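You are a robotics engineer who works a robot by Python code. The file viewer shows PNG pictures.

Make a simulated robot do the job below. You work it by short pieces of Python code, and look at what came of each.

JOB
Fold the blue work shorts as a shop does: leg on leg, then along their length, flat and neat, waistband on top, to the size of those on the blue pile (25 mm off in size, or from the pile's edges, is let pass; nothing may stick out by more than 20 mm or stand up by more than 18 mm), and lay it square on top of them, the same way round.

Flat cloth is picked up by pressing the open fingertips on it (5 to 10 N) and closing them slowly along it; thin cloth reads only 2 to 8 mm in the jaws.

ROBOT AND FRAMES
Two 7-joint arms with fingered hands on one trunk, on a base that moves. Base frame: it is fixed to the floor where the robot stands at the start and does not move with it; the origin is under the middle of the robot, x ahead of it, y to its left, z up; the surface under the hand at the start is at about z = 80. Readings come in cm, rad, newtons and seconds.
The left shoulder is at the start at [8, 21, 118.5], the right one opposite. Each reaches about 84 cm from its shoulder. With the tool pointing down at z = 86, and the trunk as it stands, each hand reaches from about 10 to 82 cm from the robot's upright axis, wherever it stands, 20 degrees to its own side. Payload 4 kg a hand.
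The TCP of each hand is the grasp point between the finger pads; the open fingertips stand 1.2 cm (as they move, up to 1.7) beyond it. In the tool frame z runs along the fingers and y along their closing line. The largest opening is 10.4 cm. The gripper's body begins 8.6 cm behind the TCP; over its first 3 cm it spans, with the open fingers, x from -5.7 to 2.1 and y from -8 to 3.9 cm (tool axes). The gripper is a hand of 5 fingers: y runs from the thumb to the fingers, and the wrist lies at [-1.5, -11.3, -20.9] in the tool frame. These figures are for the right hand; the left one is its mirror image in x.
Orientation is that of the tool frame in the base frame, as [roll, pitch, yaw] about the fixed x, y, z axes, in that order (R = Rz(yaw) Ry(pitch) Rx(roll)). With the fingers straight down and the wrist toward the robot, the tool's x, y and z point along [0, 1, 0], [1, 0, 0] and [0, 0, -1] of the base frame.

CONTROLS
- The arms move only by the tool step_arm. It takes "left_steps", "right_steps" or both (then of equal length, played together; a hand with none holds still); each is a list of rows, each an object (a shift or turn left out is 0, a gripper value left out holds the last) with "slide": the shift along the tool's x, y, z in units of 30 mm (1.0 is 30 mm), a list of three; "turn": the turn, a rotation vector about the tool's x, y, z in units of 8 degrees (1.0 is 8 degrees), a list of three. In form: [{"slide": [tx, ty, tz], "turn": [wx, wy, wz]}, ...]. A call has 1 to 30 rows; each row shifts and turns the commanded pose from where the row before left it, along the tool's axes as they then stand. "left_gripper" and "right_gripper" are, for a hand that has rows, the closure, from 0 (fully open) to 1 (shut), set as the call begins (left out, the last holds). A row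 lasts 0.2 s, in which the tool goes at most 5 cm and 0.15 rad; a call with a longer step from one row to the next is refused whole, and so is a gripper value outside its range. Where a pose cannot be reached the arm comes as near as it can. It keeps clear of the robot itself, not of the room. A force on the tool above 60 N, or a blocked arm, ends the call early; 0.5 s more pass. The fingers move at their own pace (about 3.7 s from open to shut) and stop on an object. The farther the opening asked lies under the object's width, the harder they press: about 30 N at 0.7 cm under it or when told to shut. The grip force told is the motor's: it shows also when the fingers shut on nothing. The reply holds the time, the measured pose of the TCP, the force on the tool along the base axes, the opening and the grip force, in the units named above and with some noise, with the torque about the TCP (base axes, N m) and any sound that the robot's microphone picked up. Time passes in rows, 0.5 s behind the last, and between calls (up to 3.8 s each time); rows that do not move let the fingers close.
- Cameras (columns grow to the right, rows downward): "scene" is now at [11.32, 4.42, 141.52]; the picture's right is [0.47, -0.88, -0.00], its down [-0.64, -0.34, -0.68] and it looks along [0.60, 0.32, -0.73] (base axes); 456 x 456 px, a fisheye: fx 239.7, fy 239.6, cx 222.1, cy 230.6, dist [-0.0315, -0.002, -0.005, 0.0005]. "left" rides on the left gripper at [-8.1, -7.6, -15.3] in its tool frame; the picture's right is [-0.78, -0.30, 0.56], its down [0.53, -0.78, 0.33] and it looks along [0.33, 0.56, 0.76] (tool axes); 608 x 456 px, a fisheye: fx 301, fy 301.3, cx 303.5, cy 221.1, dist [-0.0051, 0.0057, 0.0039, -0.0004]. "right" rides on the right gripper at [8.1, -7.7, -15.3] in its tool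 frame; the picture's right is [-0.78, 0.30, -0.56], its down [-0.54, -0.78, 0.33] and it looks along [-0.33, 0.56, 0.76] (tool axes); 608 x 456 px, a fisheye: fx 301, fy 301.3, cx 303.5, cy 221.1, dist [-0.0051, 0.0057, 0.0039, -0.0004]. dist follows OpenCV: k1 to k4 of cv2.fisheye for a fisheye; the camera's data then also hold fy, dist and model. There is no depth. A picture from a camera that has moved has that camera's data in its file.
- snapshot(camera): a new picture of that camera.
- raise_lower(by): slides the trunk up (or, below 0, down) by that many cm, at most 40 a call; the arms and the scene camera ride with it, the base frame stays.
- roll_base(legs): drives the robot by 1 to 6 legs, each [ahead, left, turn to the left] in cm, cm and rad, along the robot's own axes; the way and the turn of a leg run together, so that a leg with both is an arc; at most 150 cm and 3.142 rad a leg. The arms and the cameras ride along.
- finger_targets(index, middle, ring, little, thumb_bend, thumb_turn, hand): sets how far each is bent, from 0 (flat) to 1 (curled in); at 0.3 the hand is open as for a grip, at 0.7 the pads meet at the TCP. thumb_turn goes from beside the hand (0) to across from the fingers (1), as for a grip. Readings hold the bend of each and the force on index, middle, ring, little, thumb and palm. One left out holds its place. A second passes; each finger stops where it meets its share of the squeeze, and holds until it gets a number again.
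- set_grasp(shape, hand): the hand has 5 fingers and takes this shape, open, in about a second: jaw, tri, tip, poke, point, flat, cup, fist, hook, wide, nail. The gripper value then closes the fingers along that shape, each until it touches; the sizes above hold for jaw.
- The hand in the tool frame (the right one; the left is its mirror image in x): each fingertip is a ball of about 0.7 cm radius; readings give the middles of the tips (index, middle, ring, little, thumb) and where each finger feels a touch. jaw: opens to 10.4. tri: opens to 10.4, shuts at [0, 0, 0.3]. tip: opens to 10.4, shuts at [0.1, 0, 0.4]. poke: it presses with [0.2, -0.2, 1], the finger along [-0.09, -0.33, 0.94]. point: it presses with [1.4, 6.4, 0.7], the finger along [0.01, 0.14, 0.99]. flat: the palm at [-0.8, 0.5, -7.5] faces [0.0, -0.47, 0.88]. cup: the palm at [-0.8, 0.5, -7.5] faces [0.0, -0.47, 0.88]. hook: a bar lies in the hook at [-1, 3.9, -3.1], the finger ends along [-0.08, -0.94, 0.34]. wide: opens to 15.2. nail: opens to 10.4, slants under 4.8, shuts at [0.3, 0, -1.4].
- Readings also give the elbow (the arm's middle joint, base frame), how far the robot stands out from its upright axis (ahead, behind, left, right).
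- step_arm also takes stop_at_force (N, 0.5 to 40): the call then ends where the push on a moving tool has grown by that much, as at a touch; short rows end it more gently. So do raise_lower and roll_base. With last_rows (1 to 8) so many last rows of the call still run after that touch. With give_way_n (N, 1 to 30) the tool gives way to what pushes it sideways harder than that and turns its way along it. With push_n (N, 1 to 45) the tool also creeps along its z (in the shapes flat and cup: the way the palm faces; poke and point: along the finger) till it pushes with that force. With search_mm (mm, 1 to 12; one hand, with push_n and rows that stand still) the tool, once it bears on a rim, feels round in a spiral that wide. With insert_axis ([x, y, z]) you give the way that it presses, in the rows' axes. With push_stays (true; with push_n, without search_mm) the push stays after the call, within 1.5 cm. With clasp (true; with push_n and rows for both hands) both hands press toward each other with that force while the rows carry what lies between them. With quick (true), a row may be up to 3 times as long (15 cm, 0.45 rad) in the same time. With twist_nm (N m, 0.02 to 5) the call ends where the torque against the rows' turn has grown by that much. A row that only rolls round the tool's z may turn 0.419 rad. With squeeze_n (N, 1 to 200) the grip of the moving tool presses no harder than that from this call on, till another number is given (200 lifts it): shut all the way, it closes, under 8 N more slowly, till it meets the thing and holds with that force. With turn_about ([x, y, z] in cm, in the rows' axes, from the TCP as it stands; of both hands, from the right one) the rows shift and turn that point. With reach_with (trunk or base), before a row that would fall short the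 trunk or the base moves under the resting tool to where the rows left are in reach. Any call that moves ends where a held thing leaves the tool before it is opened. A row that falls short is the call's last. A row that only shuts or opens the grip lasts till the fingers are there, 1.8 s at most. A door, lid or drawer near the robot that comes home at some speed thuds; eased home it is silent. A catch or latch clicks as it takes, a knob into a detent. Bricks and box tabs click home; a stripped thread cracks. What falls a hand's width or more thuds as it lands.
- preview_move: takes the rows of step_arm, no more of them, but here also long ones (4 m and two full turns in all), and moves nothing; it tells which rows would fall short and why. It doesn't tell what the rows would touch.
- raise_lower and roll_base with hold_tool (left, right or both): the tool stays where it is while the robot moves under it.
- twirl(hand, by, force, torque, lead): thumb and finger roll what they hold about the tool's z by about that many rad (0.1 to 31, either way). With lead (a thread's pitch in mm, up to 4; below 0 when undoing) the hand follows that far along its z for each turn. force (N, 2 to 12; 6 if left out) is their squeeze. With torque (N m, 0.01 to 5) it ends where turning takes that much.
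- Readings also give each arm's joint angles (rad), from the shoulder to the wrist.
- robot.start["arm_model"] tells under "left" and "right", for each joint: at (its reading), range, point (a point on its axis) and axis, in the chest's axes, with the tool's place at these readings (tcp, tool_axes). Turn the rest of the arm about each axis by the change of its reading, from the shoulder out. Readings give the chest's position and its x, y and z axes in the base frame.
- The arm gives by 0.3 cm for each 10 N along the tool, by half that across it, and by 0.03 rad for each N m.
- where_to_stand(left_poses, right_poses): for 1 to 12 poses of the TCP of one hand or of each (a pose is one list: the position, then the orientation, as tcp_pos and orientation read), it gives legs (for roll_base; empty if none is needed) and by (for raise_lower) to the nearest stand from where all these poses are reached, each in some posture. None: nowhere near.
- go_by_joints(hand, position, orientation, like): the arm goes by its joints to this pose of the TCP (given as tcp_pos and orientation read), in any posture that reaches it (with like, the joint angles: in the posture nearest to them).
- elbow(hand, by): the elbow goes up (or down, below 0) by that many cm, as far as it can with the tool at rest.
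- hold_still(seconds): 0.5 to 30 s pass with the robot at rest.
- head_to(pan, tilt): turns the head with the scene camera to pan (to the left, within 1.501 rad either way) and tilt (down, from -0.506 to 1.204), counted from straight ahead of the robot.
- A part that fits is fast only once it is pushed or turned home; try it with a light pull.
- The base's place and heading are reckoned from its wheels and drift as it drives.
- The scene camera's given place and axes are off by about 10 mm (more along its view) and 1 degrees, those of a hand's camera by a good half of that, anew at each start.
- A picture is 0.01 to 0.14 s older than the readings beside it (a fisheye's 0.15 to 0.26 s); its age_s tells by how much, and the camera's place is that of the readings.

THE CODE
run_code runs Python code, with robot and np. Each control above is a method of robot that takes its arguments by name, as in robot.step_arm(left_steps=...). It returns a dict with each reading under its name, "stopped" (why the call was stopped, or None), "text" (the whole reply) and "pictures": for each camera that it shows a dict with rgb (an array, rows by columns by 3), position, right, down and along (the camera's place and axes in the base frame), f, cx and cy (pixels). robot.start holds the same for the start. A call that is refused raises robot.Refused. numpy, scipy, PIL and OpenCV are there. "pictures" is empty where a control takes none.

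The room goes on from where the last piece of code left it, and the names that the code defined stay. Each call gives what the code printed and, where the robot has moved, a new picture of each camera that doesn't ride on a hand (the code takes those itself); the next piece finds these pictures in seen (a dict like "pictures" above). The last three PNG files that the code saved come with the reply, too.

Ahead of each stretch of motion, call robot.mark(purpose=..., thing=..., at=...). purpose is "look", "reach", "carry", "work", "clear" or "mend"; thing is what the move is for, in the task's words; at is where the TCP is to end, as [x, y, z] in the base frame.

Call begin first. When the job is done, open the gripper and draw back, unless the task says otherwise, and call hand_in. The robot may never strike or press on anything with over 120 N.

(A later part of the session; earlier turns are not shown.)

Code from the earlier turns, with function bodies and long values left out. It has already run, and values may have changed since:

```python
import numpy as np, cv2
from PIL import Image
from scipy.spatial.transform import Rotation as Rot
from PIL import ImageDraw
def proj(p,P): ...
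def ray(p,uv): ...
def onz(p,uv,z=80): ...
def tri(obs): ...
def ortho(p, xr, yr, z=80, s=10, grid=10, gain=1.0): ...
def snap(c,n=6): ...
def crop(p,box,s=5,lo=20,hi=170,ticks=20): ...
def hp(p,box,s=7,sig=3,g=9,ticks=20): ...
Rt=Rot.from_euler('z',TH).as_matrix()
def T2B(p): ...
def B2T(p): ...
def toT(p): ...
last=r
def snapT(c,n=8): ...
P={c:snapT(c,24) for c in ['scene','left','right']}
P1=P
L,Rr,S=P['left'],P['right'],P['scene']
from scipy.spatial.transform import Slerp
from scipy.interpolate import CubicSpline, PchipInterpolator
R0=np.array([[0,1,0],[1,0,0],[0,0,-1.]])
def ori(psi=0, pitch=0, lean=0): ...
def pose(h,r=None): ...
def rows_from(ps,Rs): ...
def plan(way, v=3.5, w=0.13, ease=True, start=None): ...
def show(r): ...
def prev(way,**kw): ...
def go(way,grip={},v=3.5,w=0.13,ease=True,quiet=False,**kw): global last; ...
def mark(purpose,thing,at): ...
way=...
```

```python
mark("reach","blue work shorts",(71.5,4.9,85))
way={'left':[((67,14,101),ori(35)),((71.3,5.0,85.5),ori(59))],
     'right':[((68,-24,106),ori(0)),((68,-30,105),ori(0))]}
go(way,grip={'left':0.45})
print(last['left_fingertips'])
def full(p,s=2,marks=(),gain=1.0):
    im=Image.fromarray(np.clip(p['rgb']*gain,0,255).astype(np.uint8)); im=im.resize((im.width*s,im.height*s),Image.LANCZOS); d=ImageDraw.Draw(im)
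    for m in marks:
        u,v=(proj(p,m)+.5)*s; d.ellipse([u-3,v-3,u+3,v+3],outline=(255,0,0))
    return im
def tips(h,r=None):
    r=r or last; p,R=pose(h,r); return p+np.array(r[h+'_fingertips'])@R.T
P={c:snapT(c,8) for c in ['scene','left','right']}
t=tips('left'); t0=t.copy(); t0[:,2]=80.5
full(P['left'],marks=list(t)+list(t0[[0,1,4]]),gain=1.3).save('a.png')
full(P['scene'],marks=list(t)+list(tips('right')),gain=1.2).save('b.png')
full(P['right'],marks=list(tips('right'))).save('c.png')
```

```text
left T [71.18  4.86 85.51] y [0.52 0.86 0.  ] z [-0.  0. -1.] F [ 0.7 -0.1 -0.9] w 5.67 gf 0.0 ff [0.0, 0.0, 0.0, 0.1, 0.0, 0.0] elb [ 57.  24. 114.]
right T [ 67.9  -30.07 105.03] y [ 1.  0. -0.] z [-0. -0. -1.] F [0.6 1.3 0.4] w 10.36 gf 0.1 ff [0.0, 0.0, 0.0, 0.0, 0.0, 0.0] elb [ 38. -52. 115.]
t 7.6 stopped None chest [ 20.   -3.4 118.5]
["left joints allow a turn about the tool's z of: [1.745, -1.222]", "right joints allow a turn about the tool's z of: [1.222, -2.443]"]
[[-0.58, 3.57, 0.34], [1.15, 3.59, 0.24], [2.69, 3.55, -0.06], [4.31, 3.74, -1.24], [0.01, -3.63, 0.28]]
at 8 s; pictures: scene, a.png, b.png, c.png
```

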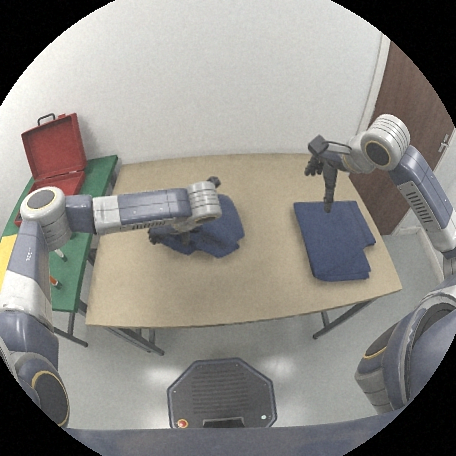

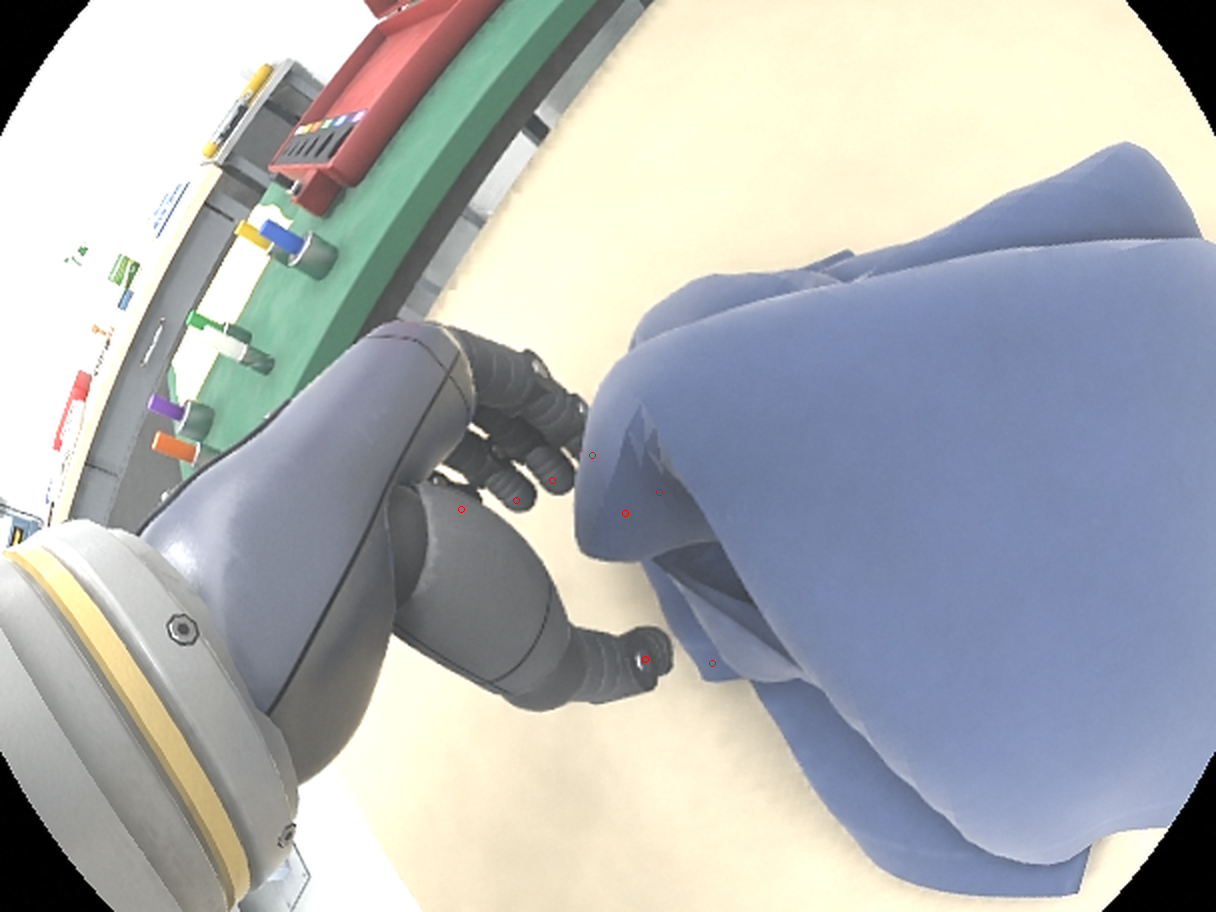

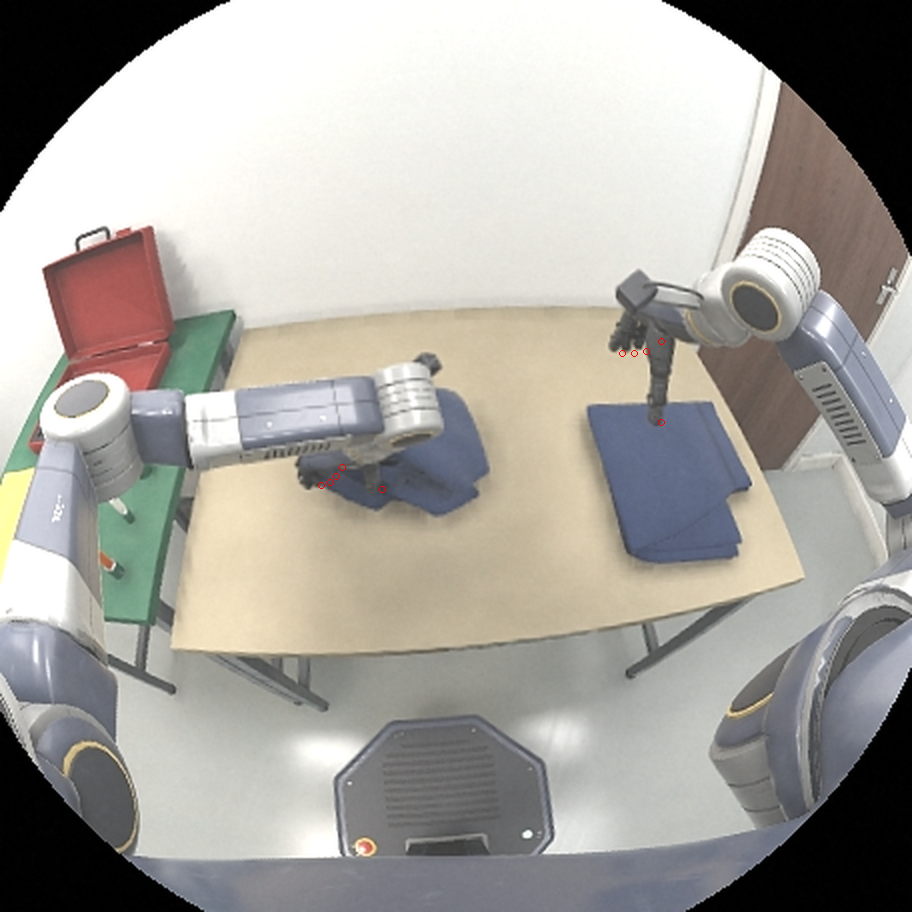

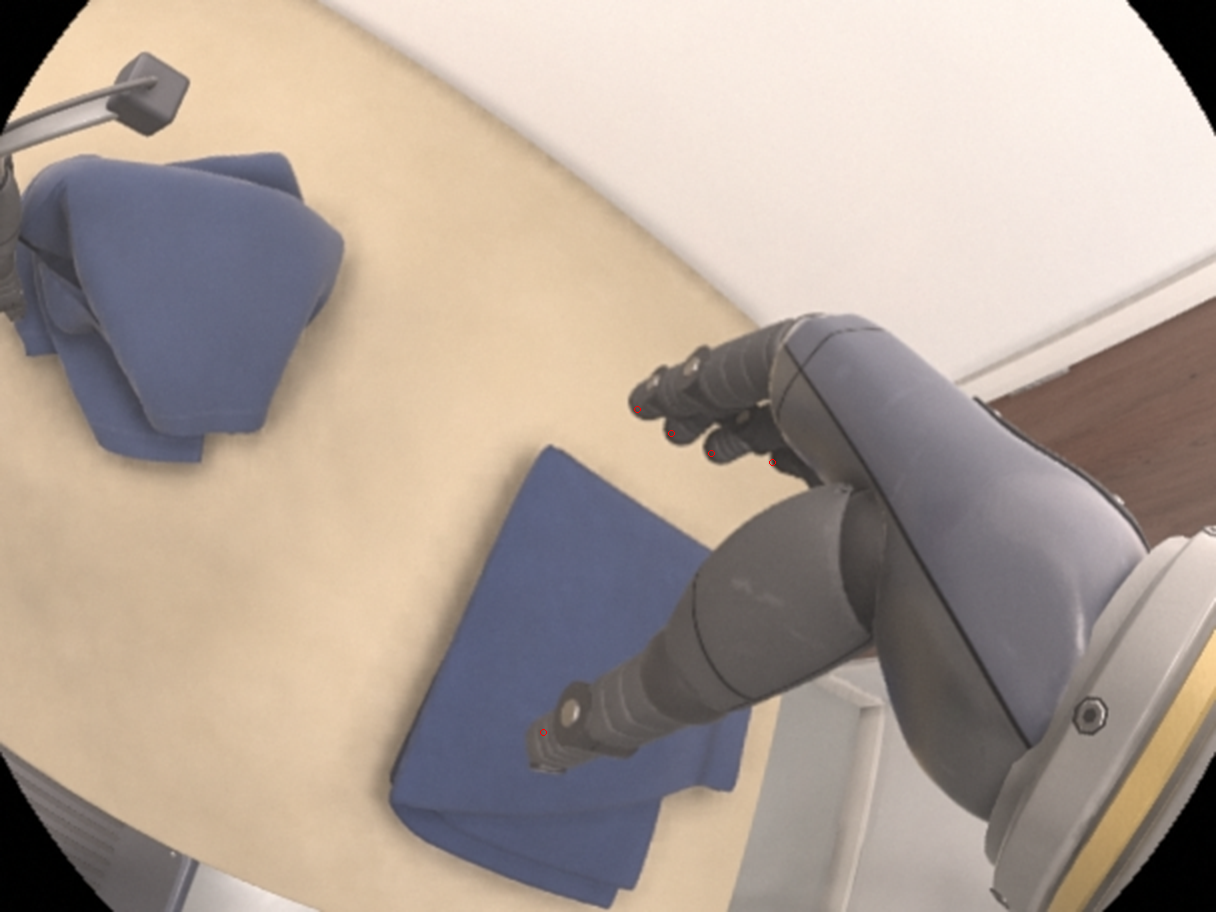

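```python
P2=P
Z={'slide':[0,0,0],'turn':[0,0,0]}
mark("reach","blue work shorts",(71.8,4.8,81))
go({'left':[((71.8,4.8,82.6),ori(59)),((71.8,4.8,80.0),ori(59))]},v=0.5,ease=False,stop_at_force=6)
print(last['left_fingertips'])
```

```text
left T [71.87  4.88 81.51] y [0.52 0.86 0.01] z [ 0.    0.01 -1.  ] F [1.  0.1 0.9] w 5.71 gf 0.0 ff [0.1, 0.0, 0.1, 0.0, 0.0, 0.0] elb [ 57.  23. 112.]
right T [ 67.92 -30.06 105.02] y [ 1.  0. -0.] z [-0. -0. -1.] F [-1.1  0.8  0.3] w 10.36 gf 0.2 ff [0.1, 0.1, 0.1, 0.1, 0.0, 0.1] elb [ 38. -52. 115.]
t 10.4 stopped stopped in row 12 (left hand): the force on the tool changed by as much as was asked; the commanded pose now lies on the row's line, as far along as the tool got chest [ 20.   -3.3 118.4]
["left joints allow a turn about the tool's z of: [1.745, -1.396]", "stopped in row 12 (left hand): the force on the tool changed by as much as was asked; the commanded pose now lies on the row's line, as far along as the tool got"]
[[-0.58, 3.57, 0.34], [1.15, 3.64, 0.42], [2.69, 3.55, -0.06], [4.31, 3.74, -1.24], [0.03, -3.71, 0.3]]
at 11 s; pictures: scene
```

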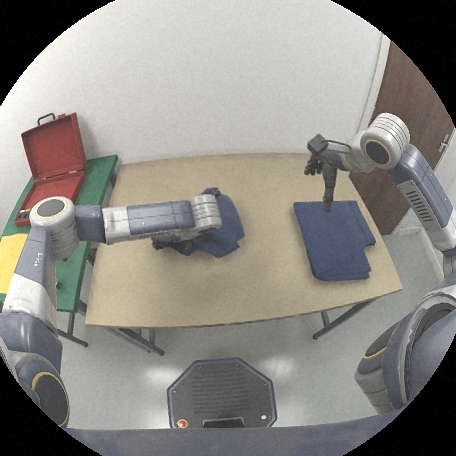

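```python
last=robot.step_arm(left_steps=[Z]*4,push_n=7); show(last)
last=robot.step_arm(left_steps=[Z]*12,left_gripper=1.0,push_n=7); show(last)
print(last['left_fingertips'])
P={c:snapT(c,4) for c in ['left','right']}
full(P['left'],gain=1.3).save('a.png')
crop(P['right'],(0,60,190,250),s=5,lo=20,hi=190).save('b.png')
```

```text
left T [71.86  4.86 81.37] y [0.51 0.86 0.01] z [ 0.01  0.   -1.  ] F [-0.3 -2.3  7.2] w 5.67 gf 0.1 ff [0.0, 0.0, 0.0, 0.0, 0.1, 0.0] elb [ 56.  23. 112.]
right T [ 67.87 -30.11 105.03] y [ 1.  0. -0.] z [-0. -0. -1.] F [-1.   1.2  0.1] w 10.36 gf 0.0 ff [0.0, 0.1, 0.0, 0.0, 0.1, 0.1] elb [ 38. -52. 115.]
t 11.6 stopped None chest [ 20.   -3.4 118.4]
["left joints allow a turn about the tool's z of: [1.745, -1.396]"]
left T [71.86  4.9  81.37] y [0.51 0.86 0.01] z [ 0.01  0.01 -1.  ] F [1.6 0.7 7.5] w 1.19 gf 30.2 ff [0.0, 0.0, 0.0, 0.0, 0.0, 0.1] elb [ 56.  23. 112.]
right T [ 67.87 -30.09 105.05] y [ 1.  0. -0.] z [-0. -0. -1.] F [-0.7  1.2  0. ] w 10.36 gf 0.1 ff [0.0, 0.0, 0.0, 0.0, 0.0, 0.0] elb [ 38. -52. 115.]
t 17.0 stopped None chest [ 20.   -3.4 118.4]
["left joints allow a turn about the tool's z of: [1.745, -1.396]"]
[[-0.67, 2.56, 0.28], [1.15, 1.71, 0.44], [2.74, 1.8, 0.09], [4.32, 1.89, -1.19], [-0.42, 0.92, -0.22]]
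at 17 s; pictures: scene, a.png, b.png
```

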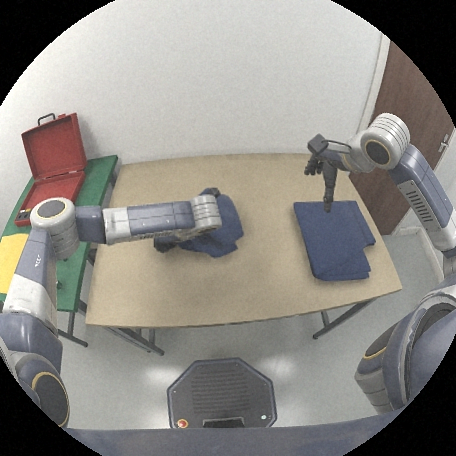

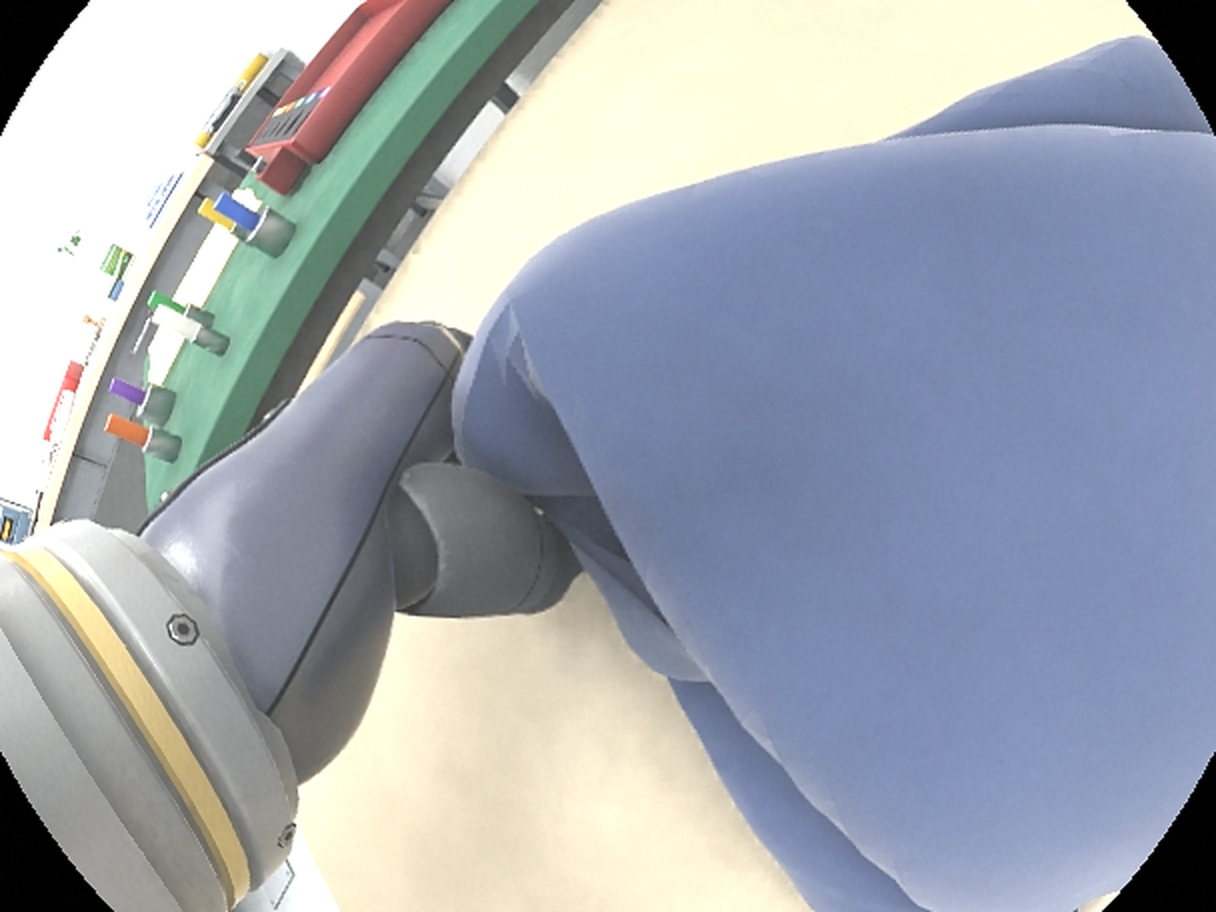

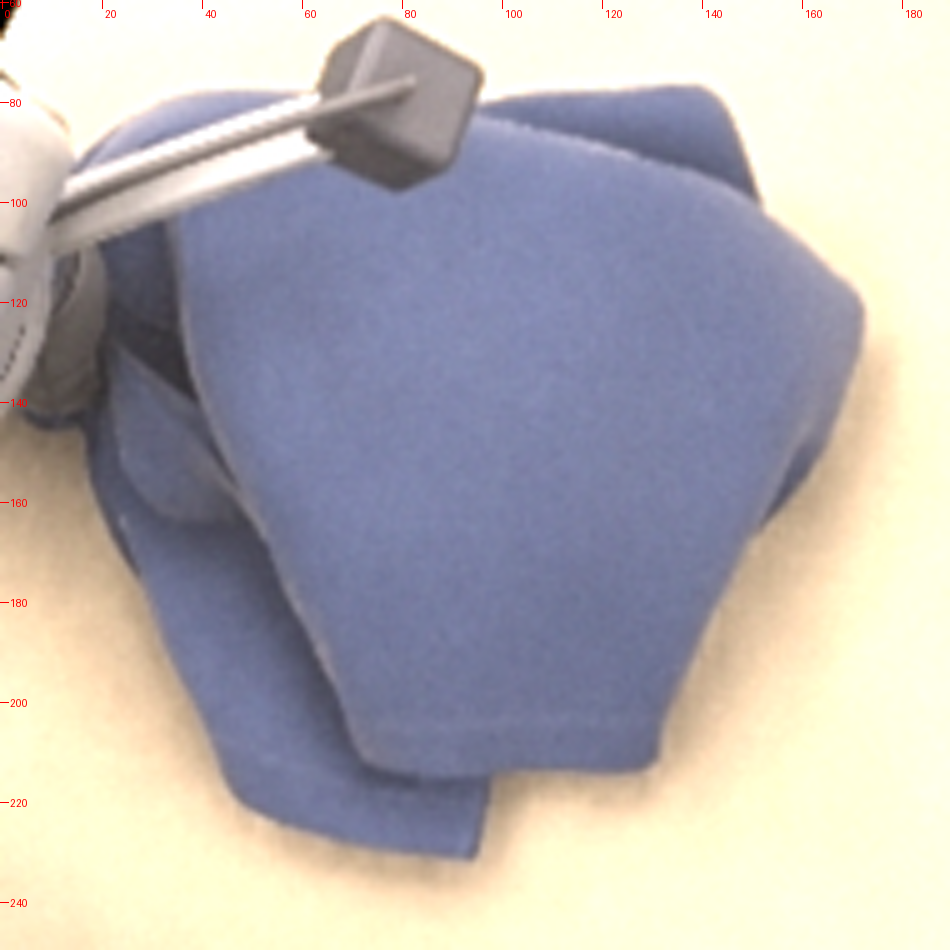

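```python
mark("work","blue work shorts",(68,12,104))
go({'left':[((70,7,87),ori(55)),((68,12,104),ori(10,15))]},v=2.5)
P={c:snapT(c,4) for c in ['scene','left','right']}
full(P['left'],gain=1.3).save('a.png'); full(P['scene'],gain=1.3).save('b.png'); full(P['right'],gain=1.0).save('c.png')
```

```text
left T [ 68.14  12.13 103.67] y [0.95 0.17 0.25] z [ 0.25  0.04 -0.97] F [ 0.9 -0.5 -1.5] w 1.05 gf 30.1 ff [0.1, 0.0, 0.0, 0.1, 0.0, 0.1] elb [ 47.  41. 123.]
right T [ 67.93 -30.03 105.03] y [ 1.  0. -0.] z [-0. -0. -1.] F [-1.5  1.1 -1.3] w 10.36 gf 0.2 ff [0.1, 0.0, 0.0, 0.0, 0.0, 0.0] elb [ 38. -52. 115.]
t 19.8 stopped None chest [ 20.   -3.3 118.5]
["left joints allow a turn about the tool's z of: [0.524, -1.571]"]
at 21 s; pictures: scene, a.png, b.png, c.png
```

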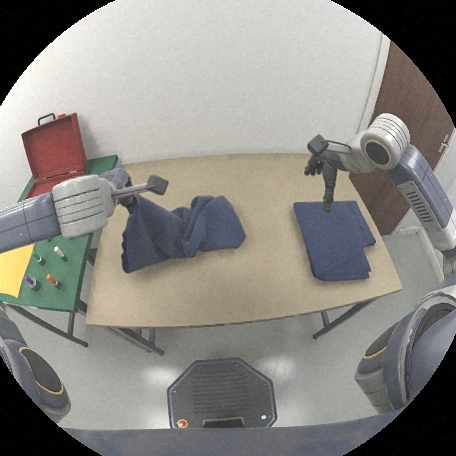

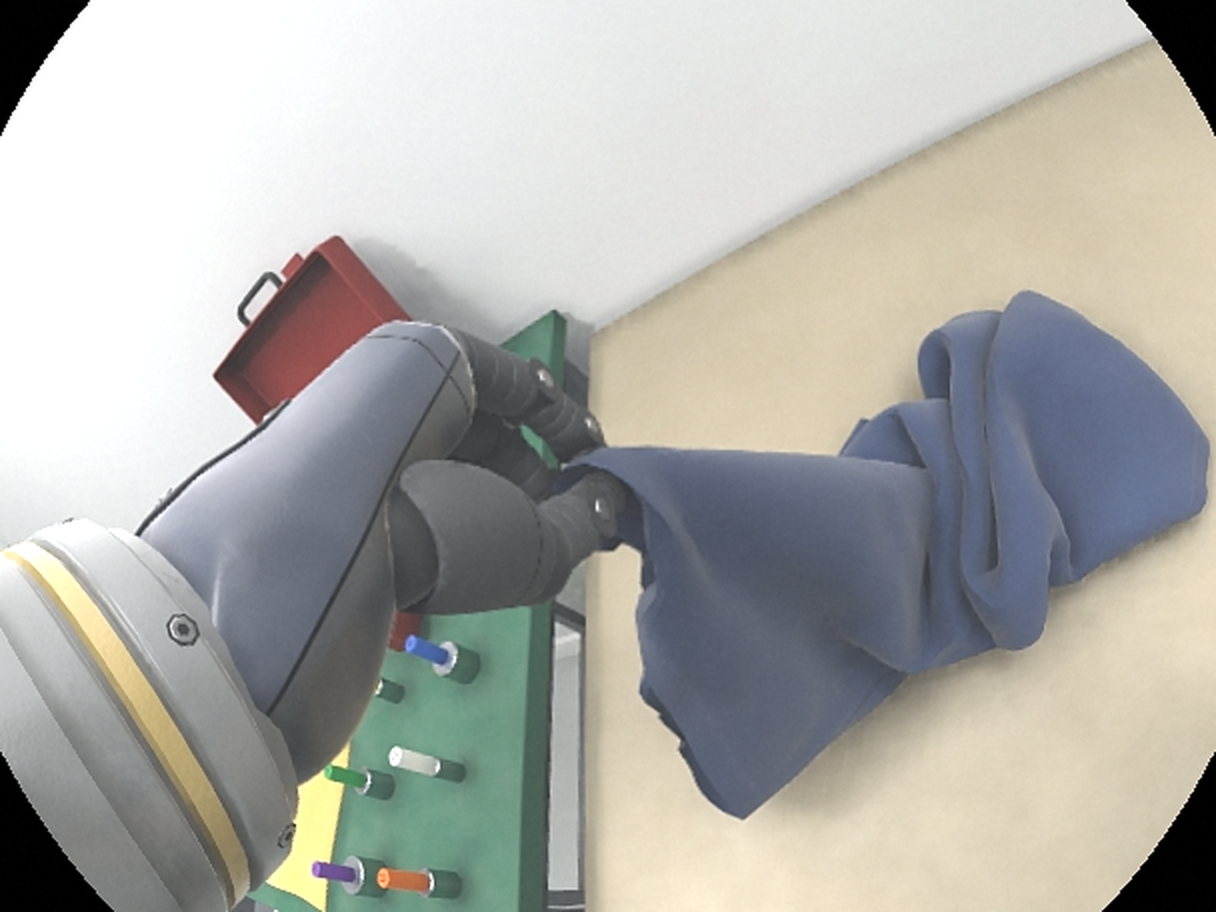

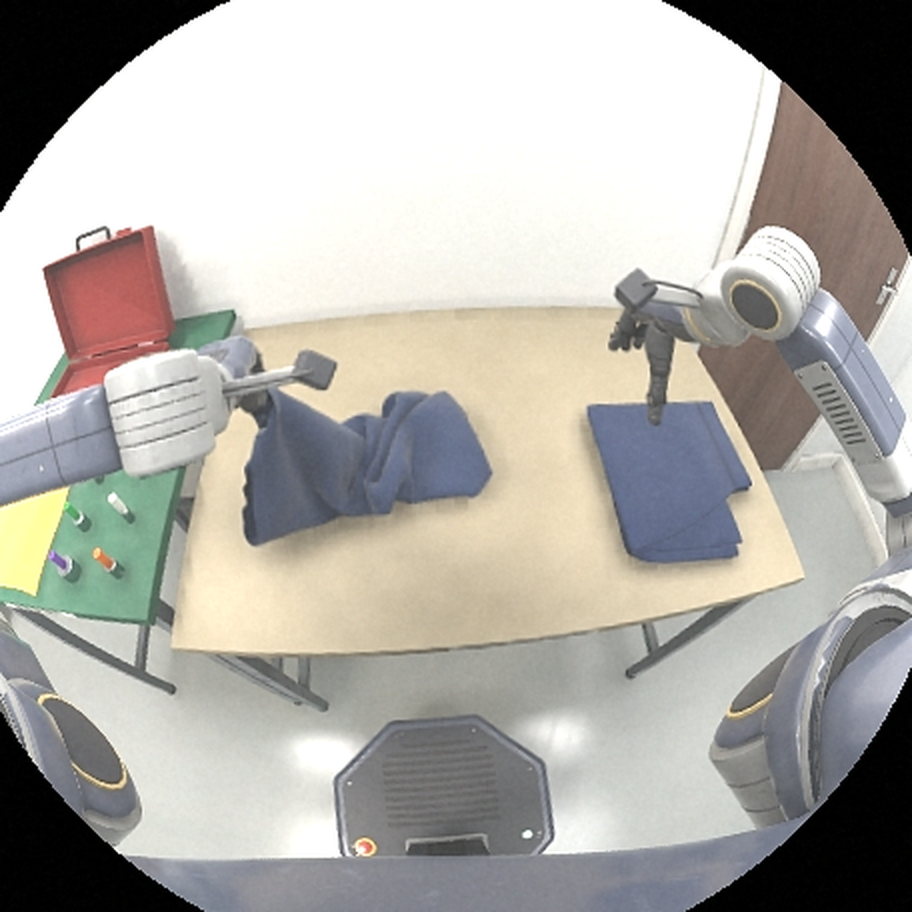

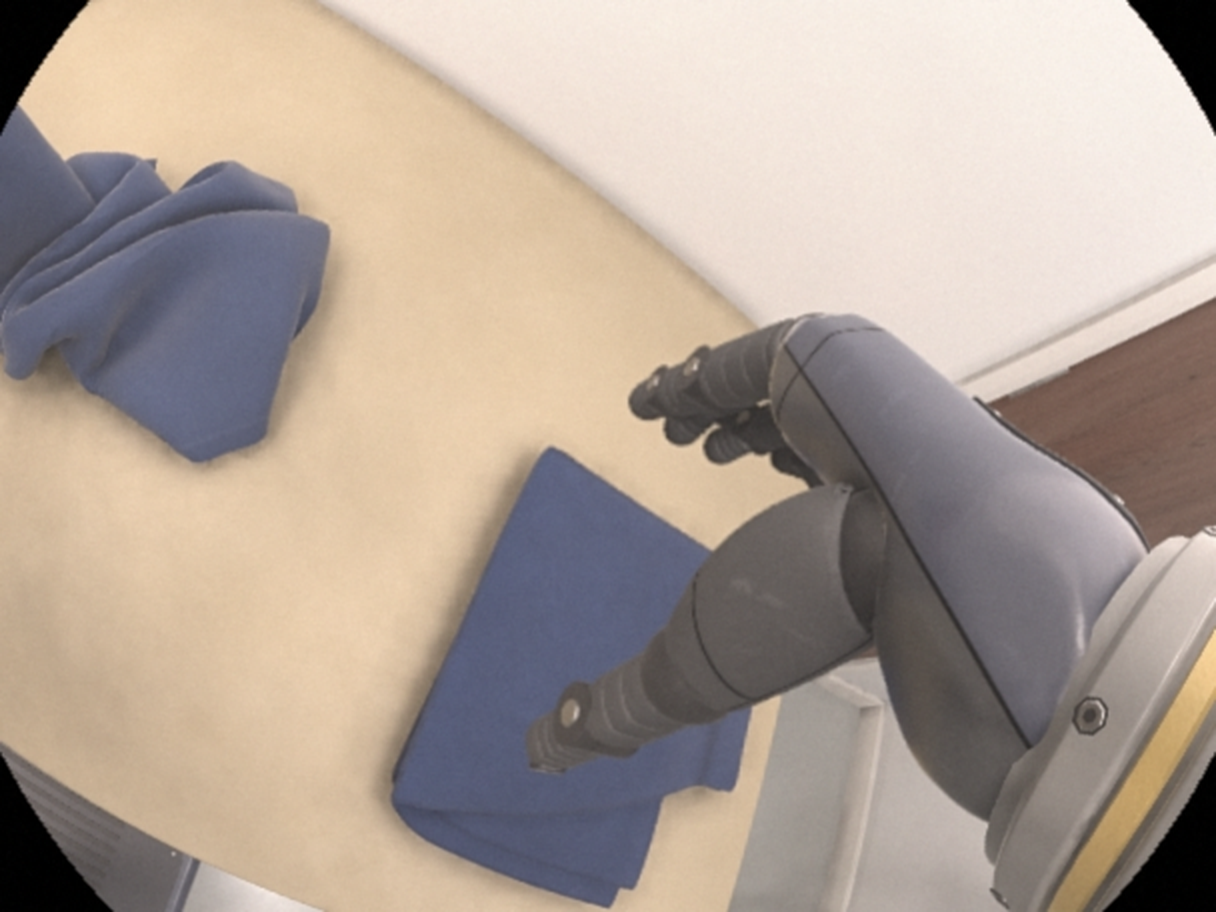

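```python
way={'left':[((73,12,120),ori(-10,40)),((78,12,138),ori(-25,62))]}
prev(way)
mark("work","blue work shorts",(78,12,138))
go(way,v=3)
def look(n=4,gain=1.3):
    global P
    P={c:snapT(c,n) for c in ['scene','left','right']}
    full(P['left'],gain=gain).save('a.png'); full(P['scene'],gain=gain).save('b.png'); full(P['right'],gain=1.0).save('c.png')
    hist.append((P,last))
hist=[]
look()
```

```text
12 rows: every row is in reach
left fingertips at the last pose, as now bent (base frame): [[69.3, 39.6, 140.2], [68.3, 41.4, 138.7], [68.8, 43.0, 139.5], [67.8, 44.6, 140.2], [68.0, 39.7, 139.4]]
left T [ 77.99  11.94 137.92] y [ 0.42 -0.2   0.88] z [ 0.8  -0.37 -0.47] F [ 1.5 -0.1 -2.1] w 1.05 gf 29.5 ff [0.0, 0.1, 0.0, 0.0, 0.0, 0.0] elb [ 41.  44. 122.]
right T [ 67.93 -29.99 105.04] y [ 1.  0. -0.] z [-0. -0. -1.] F [0.8 1.5 0.2] w 10.36 gf 0.0 ff [0.1, 0.0, 0.1, 0.0, 0.1, 0.0] elb [ 38. -52. 115.]
t 24.7 stopped None chest [ 20.   -3.2 118.4]
["left joints allow a turn about the tool's z of: [0.0, -1.745]"]
at 29 s; pictures: scene, a.png, b.png, c.png
```

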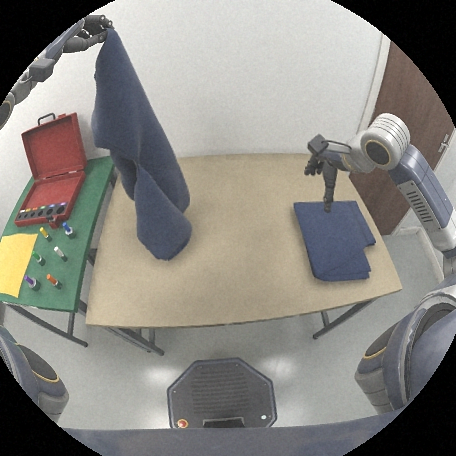

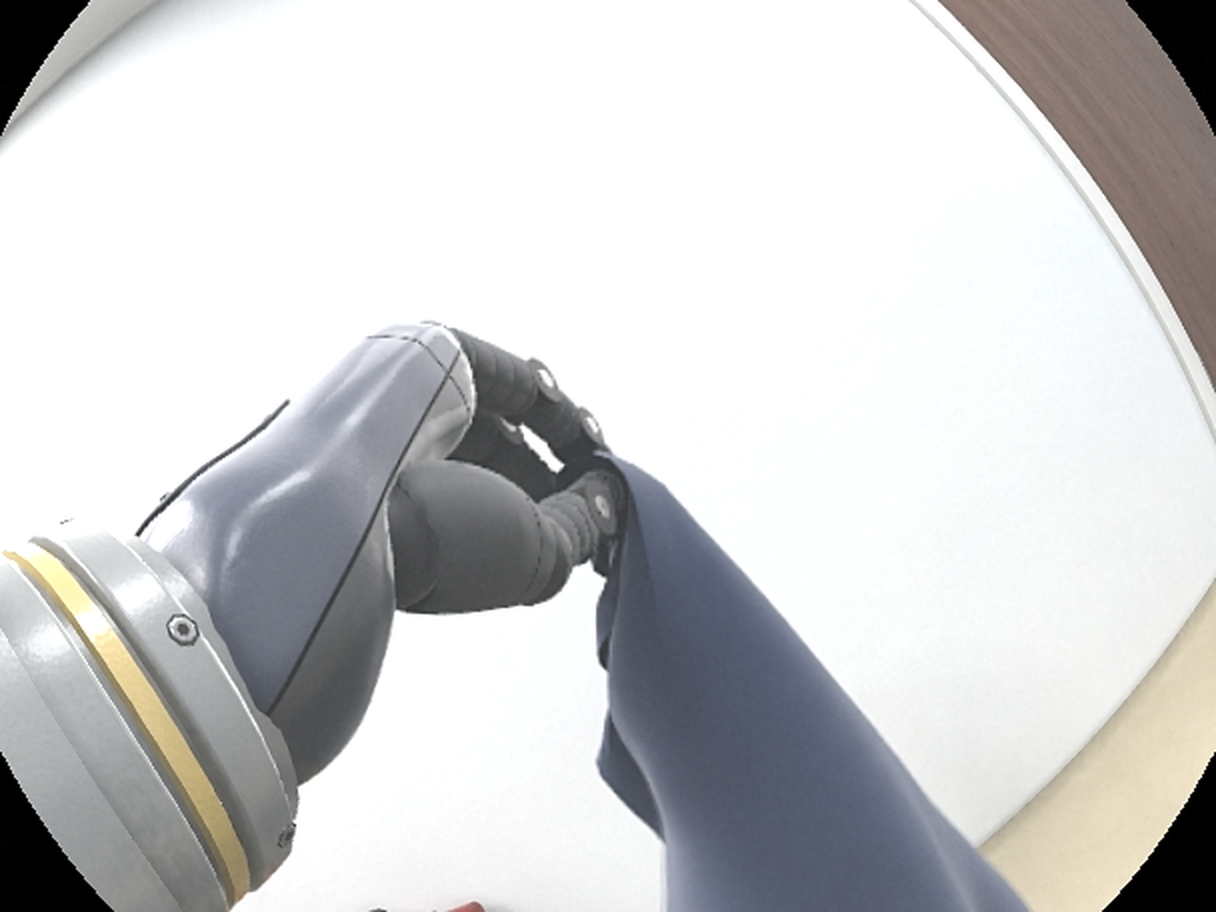

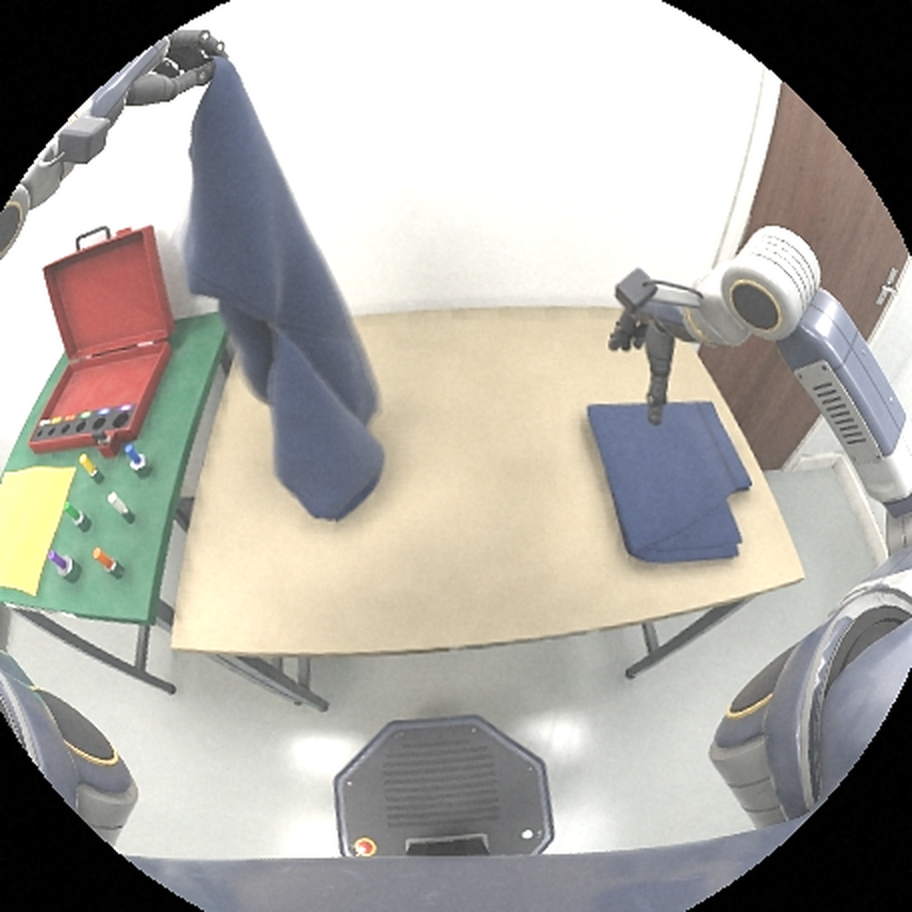

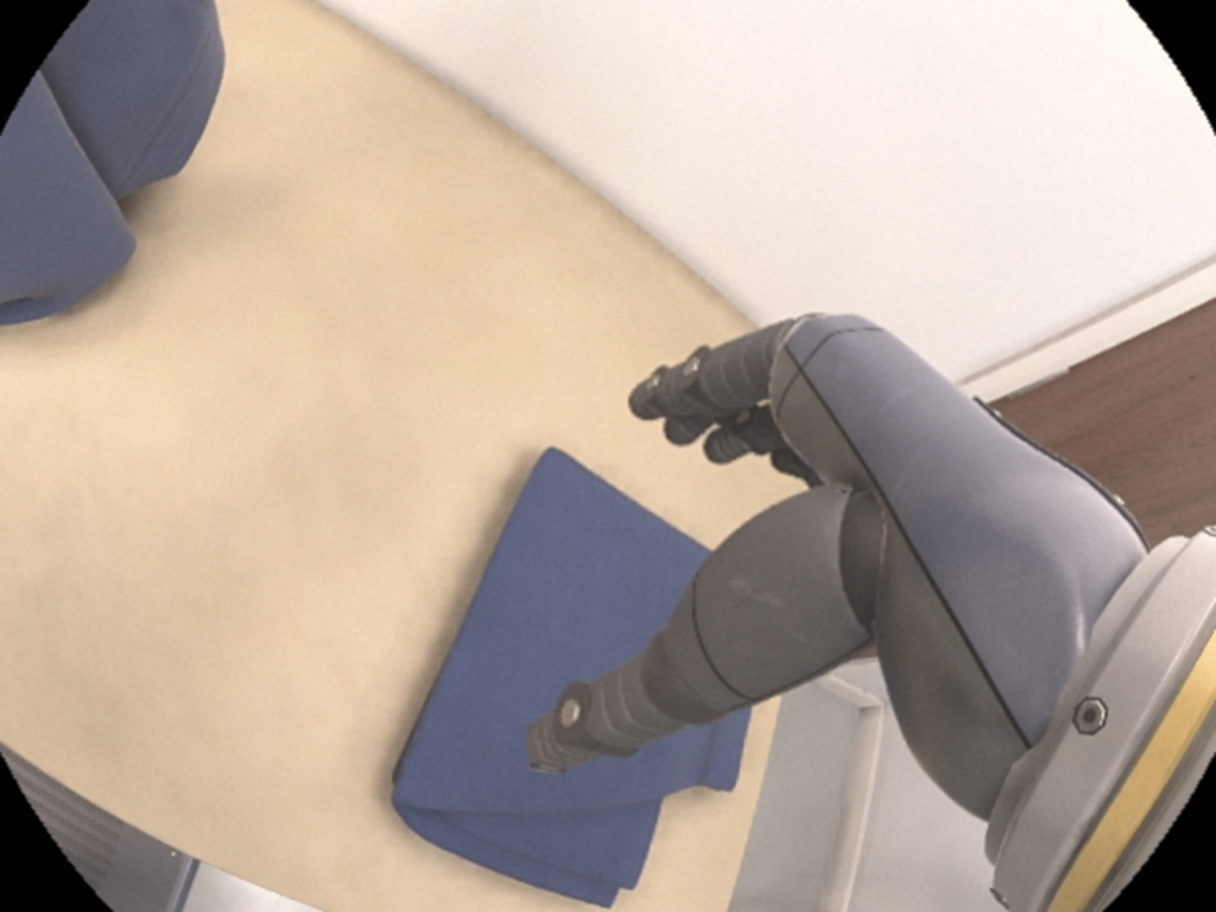

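```python
P={c:snapT(c,16) for c in ['scene','left','right']}; hist.append((P,last))
crop(P['scene'],(75,15,215,275),s=4,lo=20,hi=140).save('a.png')
crop(P['right'],(0,0,140,180),s=6,lo=30,hi=160).save('b.png')
hp(P['scene'],(75,15,215,275),s=4).save('c.png')
```

```text
at 29 s; pictures: a.png, b.png, c.png
```

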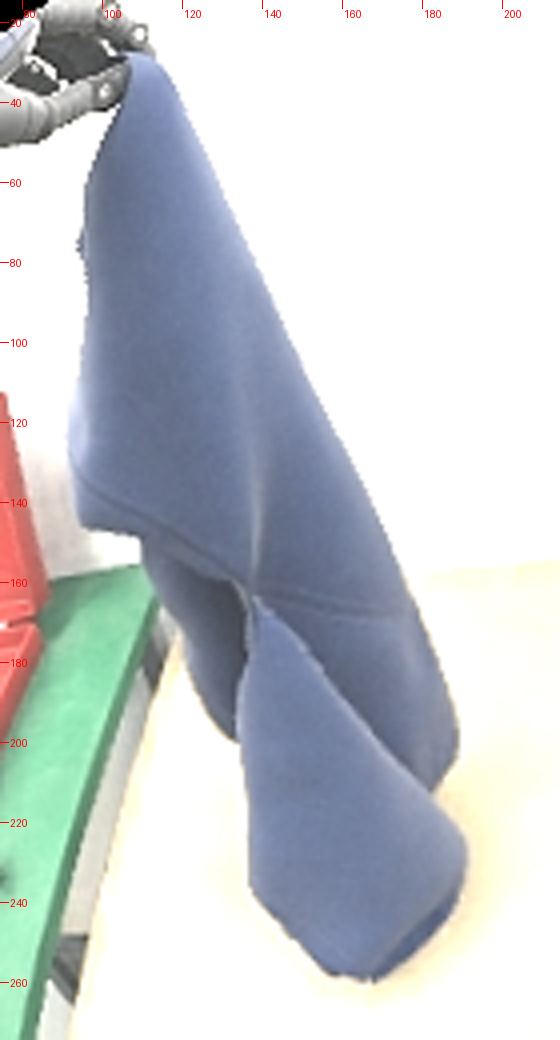

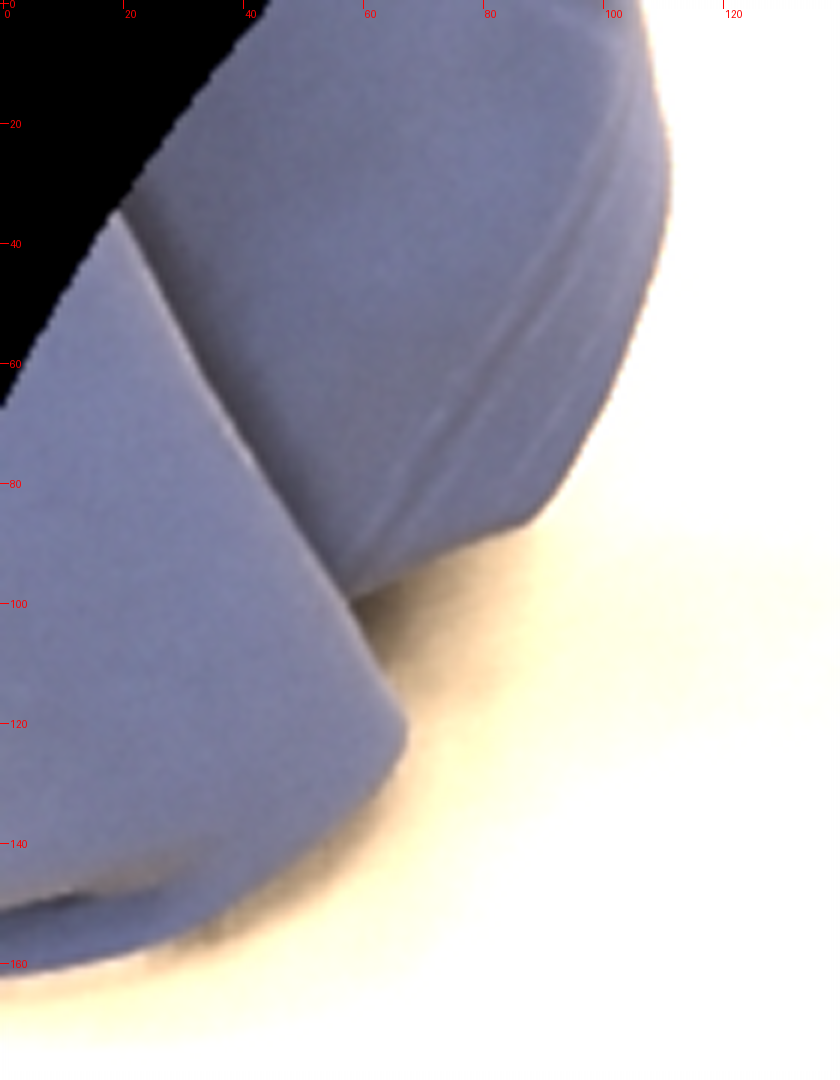

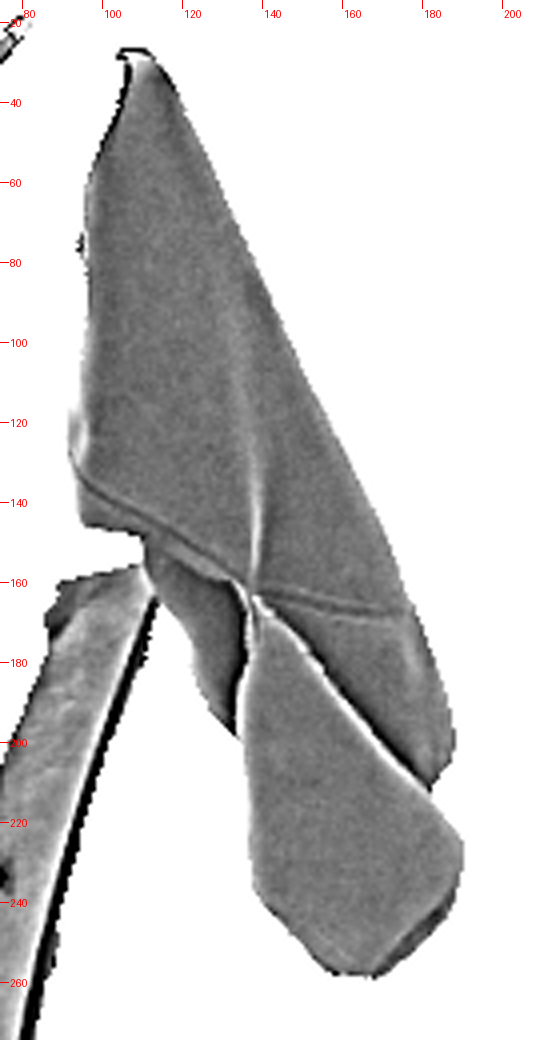

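```python
def sheet(items,s=8,h=16,cols=5):
    # small enlarged crops around guesses, with a cross at the guess
    W=(2*h+1)*s; rows=(len(items)+cols-1)//cols
    out=Image.new('RGB',(cols*(W+4),rows*(W+4)))
    for i,(name,p,uv) in enumerate(items):
        u,v=uv; M=np.array([[1/s,0,u-h-.5+.5/s],[0,1/s,v-h-.5+.5/s]],np.float32)
        a=cv2.warpAffine(np.asarray(p['rgb'],np.float32),M,(W,W),flags=cv2.INTER_CUBIC|cv2.WARP_INVERSE_MAP)
        lo,hi=np.percentile(a,1),np.percentile(a,99.5)
        im=Image.fromarray(np.clip((a-lo)/(hi-lo+1)*235+10,0,255).astype(np.uint8)); d=ImageDraw.Draw(im)
        c=W/2
        for k in range(-15,16,5):
            d.point([(c+k*s,c+j*s) for j in range(-15,16,5)],fill=(255,0,0))
        d.line([(c-5,c),(c+5,c)],fill=(255,0,0)); d.line([(c,c-5),(c,c+5)],fill=(255,0,0)); d.text((2,2),f'{name} {u:.1f},{v:.1f}',fill=(255,0,0))
        out.paste(im,((i%cols)*(W+4),(i//cols)*(W+4)))
    return out
S1,L1,R1=P1['scene'],P1['left'],P1['right']; S2,L2,R2=P2['scene'],P2['left'],P2['right']; S3,R3=P['scene'],P['right']
items=[('S TNL',S3,(86.5,324)),('S TNR',S3,(401,288.5)),('S TFL',S1,(122,164.5)),('S PFR',S3,(356.5,201)),('S PH1',S3,(370.5,271)),
('S PH2',S3,(368.5,278)),('S PW',S3,(375,243)),('S PFL',S3,(293.5,202.5)),('S A',S1,(189.5,255.5)),('S B',S1,(240,247)),
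('R3 PFL',R3,(275,223)),('R3 PW',R3,(367,395)),('R3 PH1',R3,(316.5,444)),('R3 PH2',R3,(304.5,453)),('R1 PFR',R1,(442,345)),
('R1 PW',R1,(429.5,417.5)),('R1 TFL',R1,(180,33.5)),('L1 TFL',L1,(322,103)),('L1 TNL',L1,(474,383)),('R1 B',R1,(262,340))]
sheet(items).save('a.png')
```

```text
at 29 s; pictures: a.png
```

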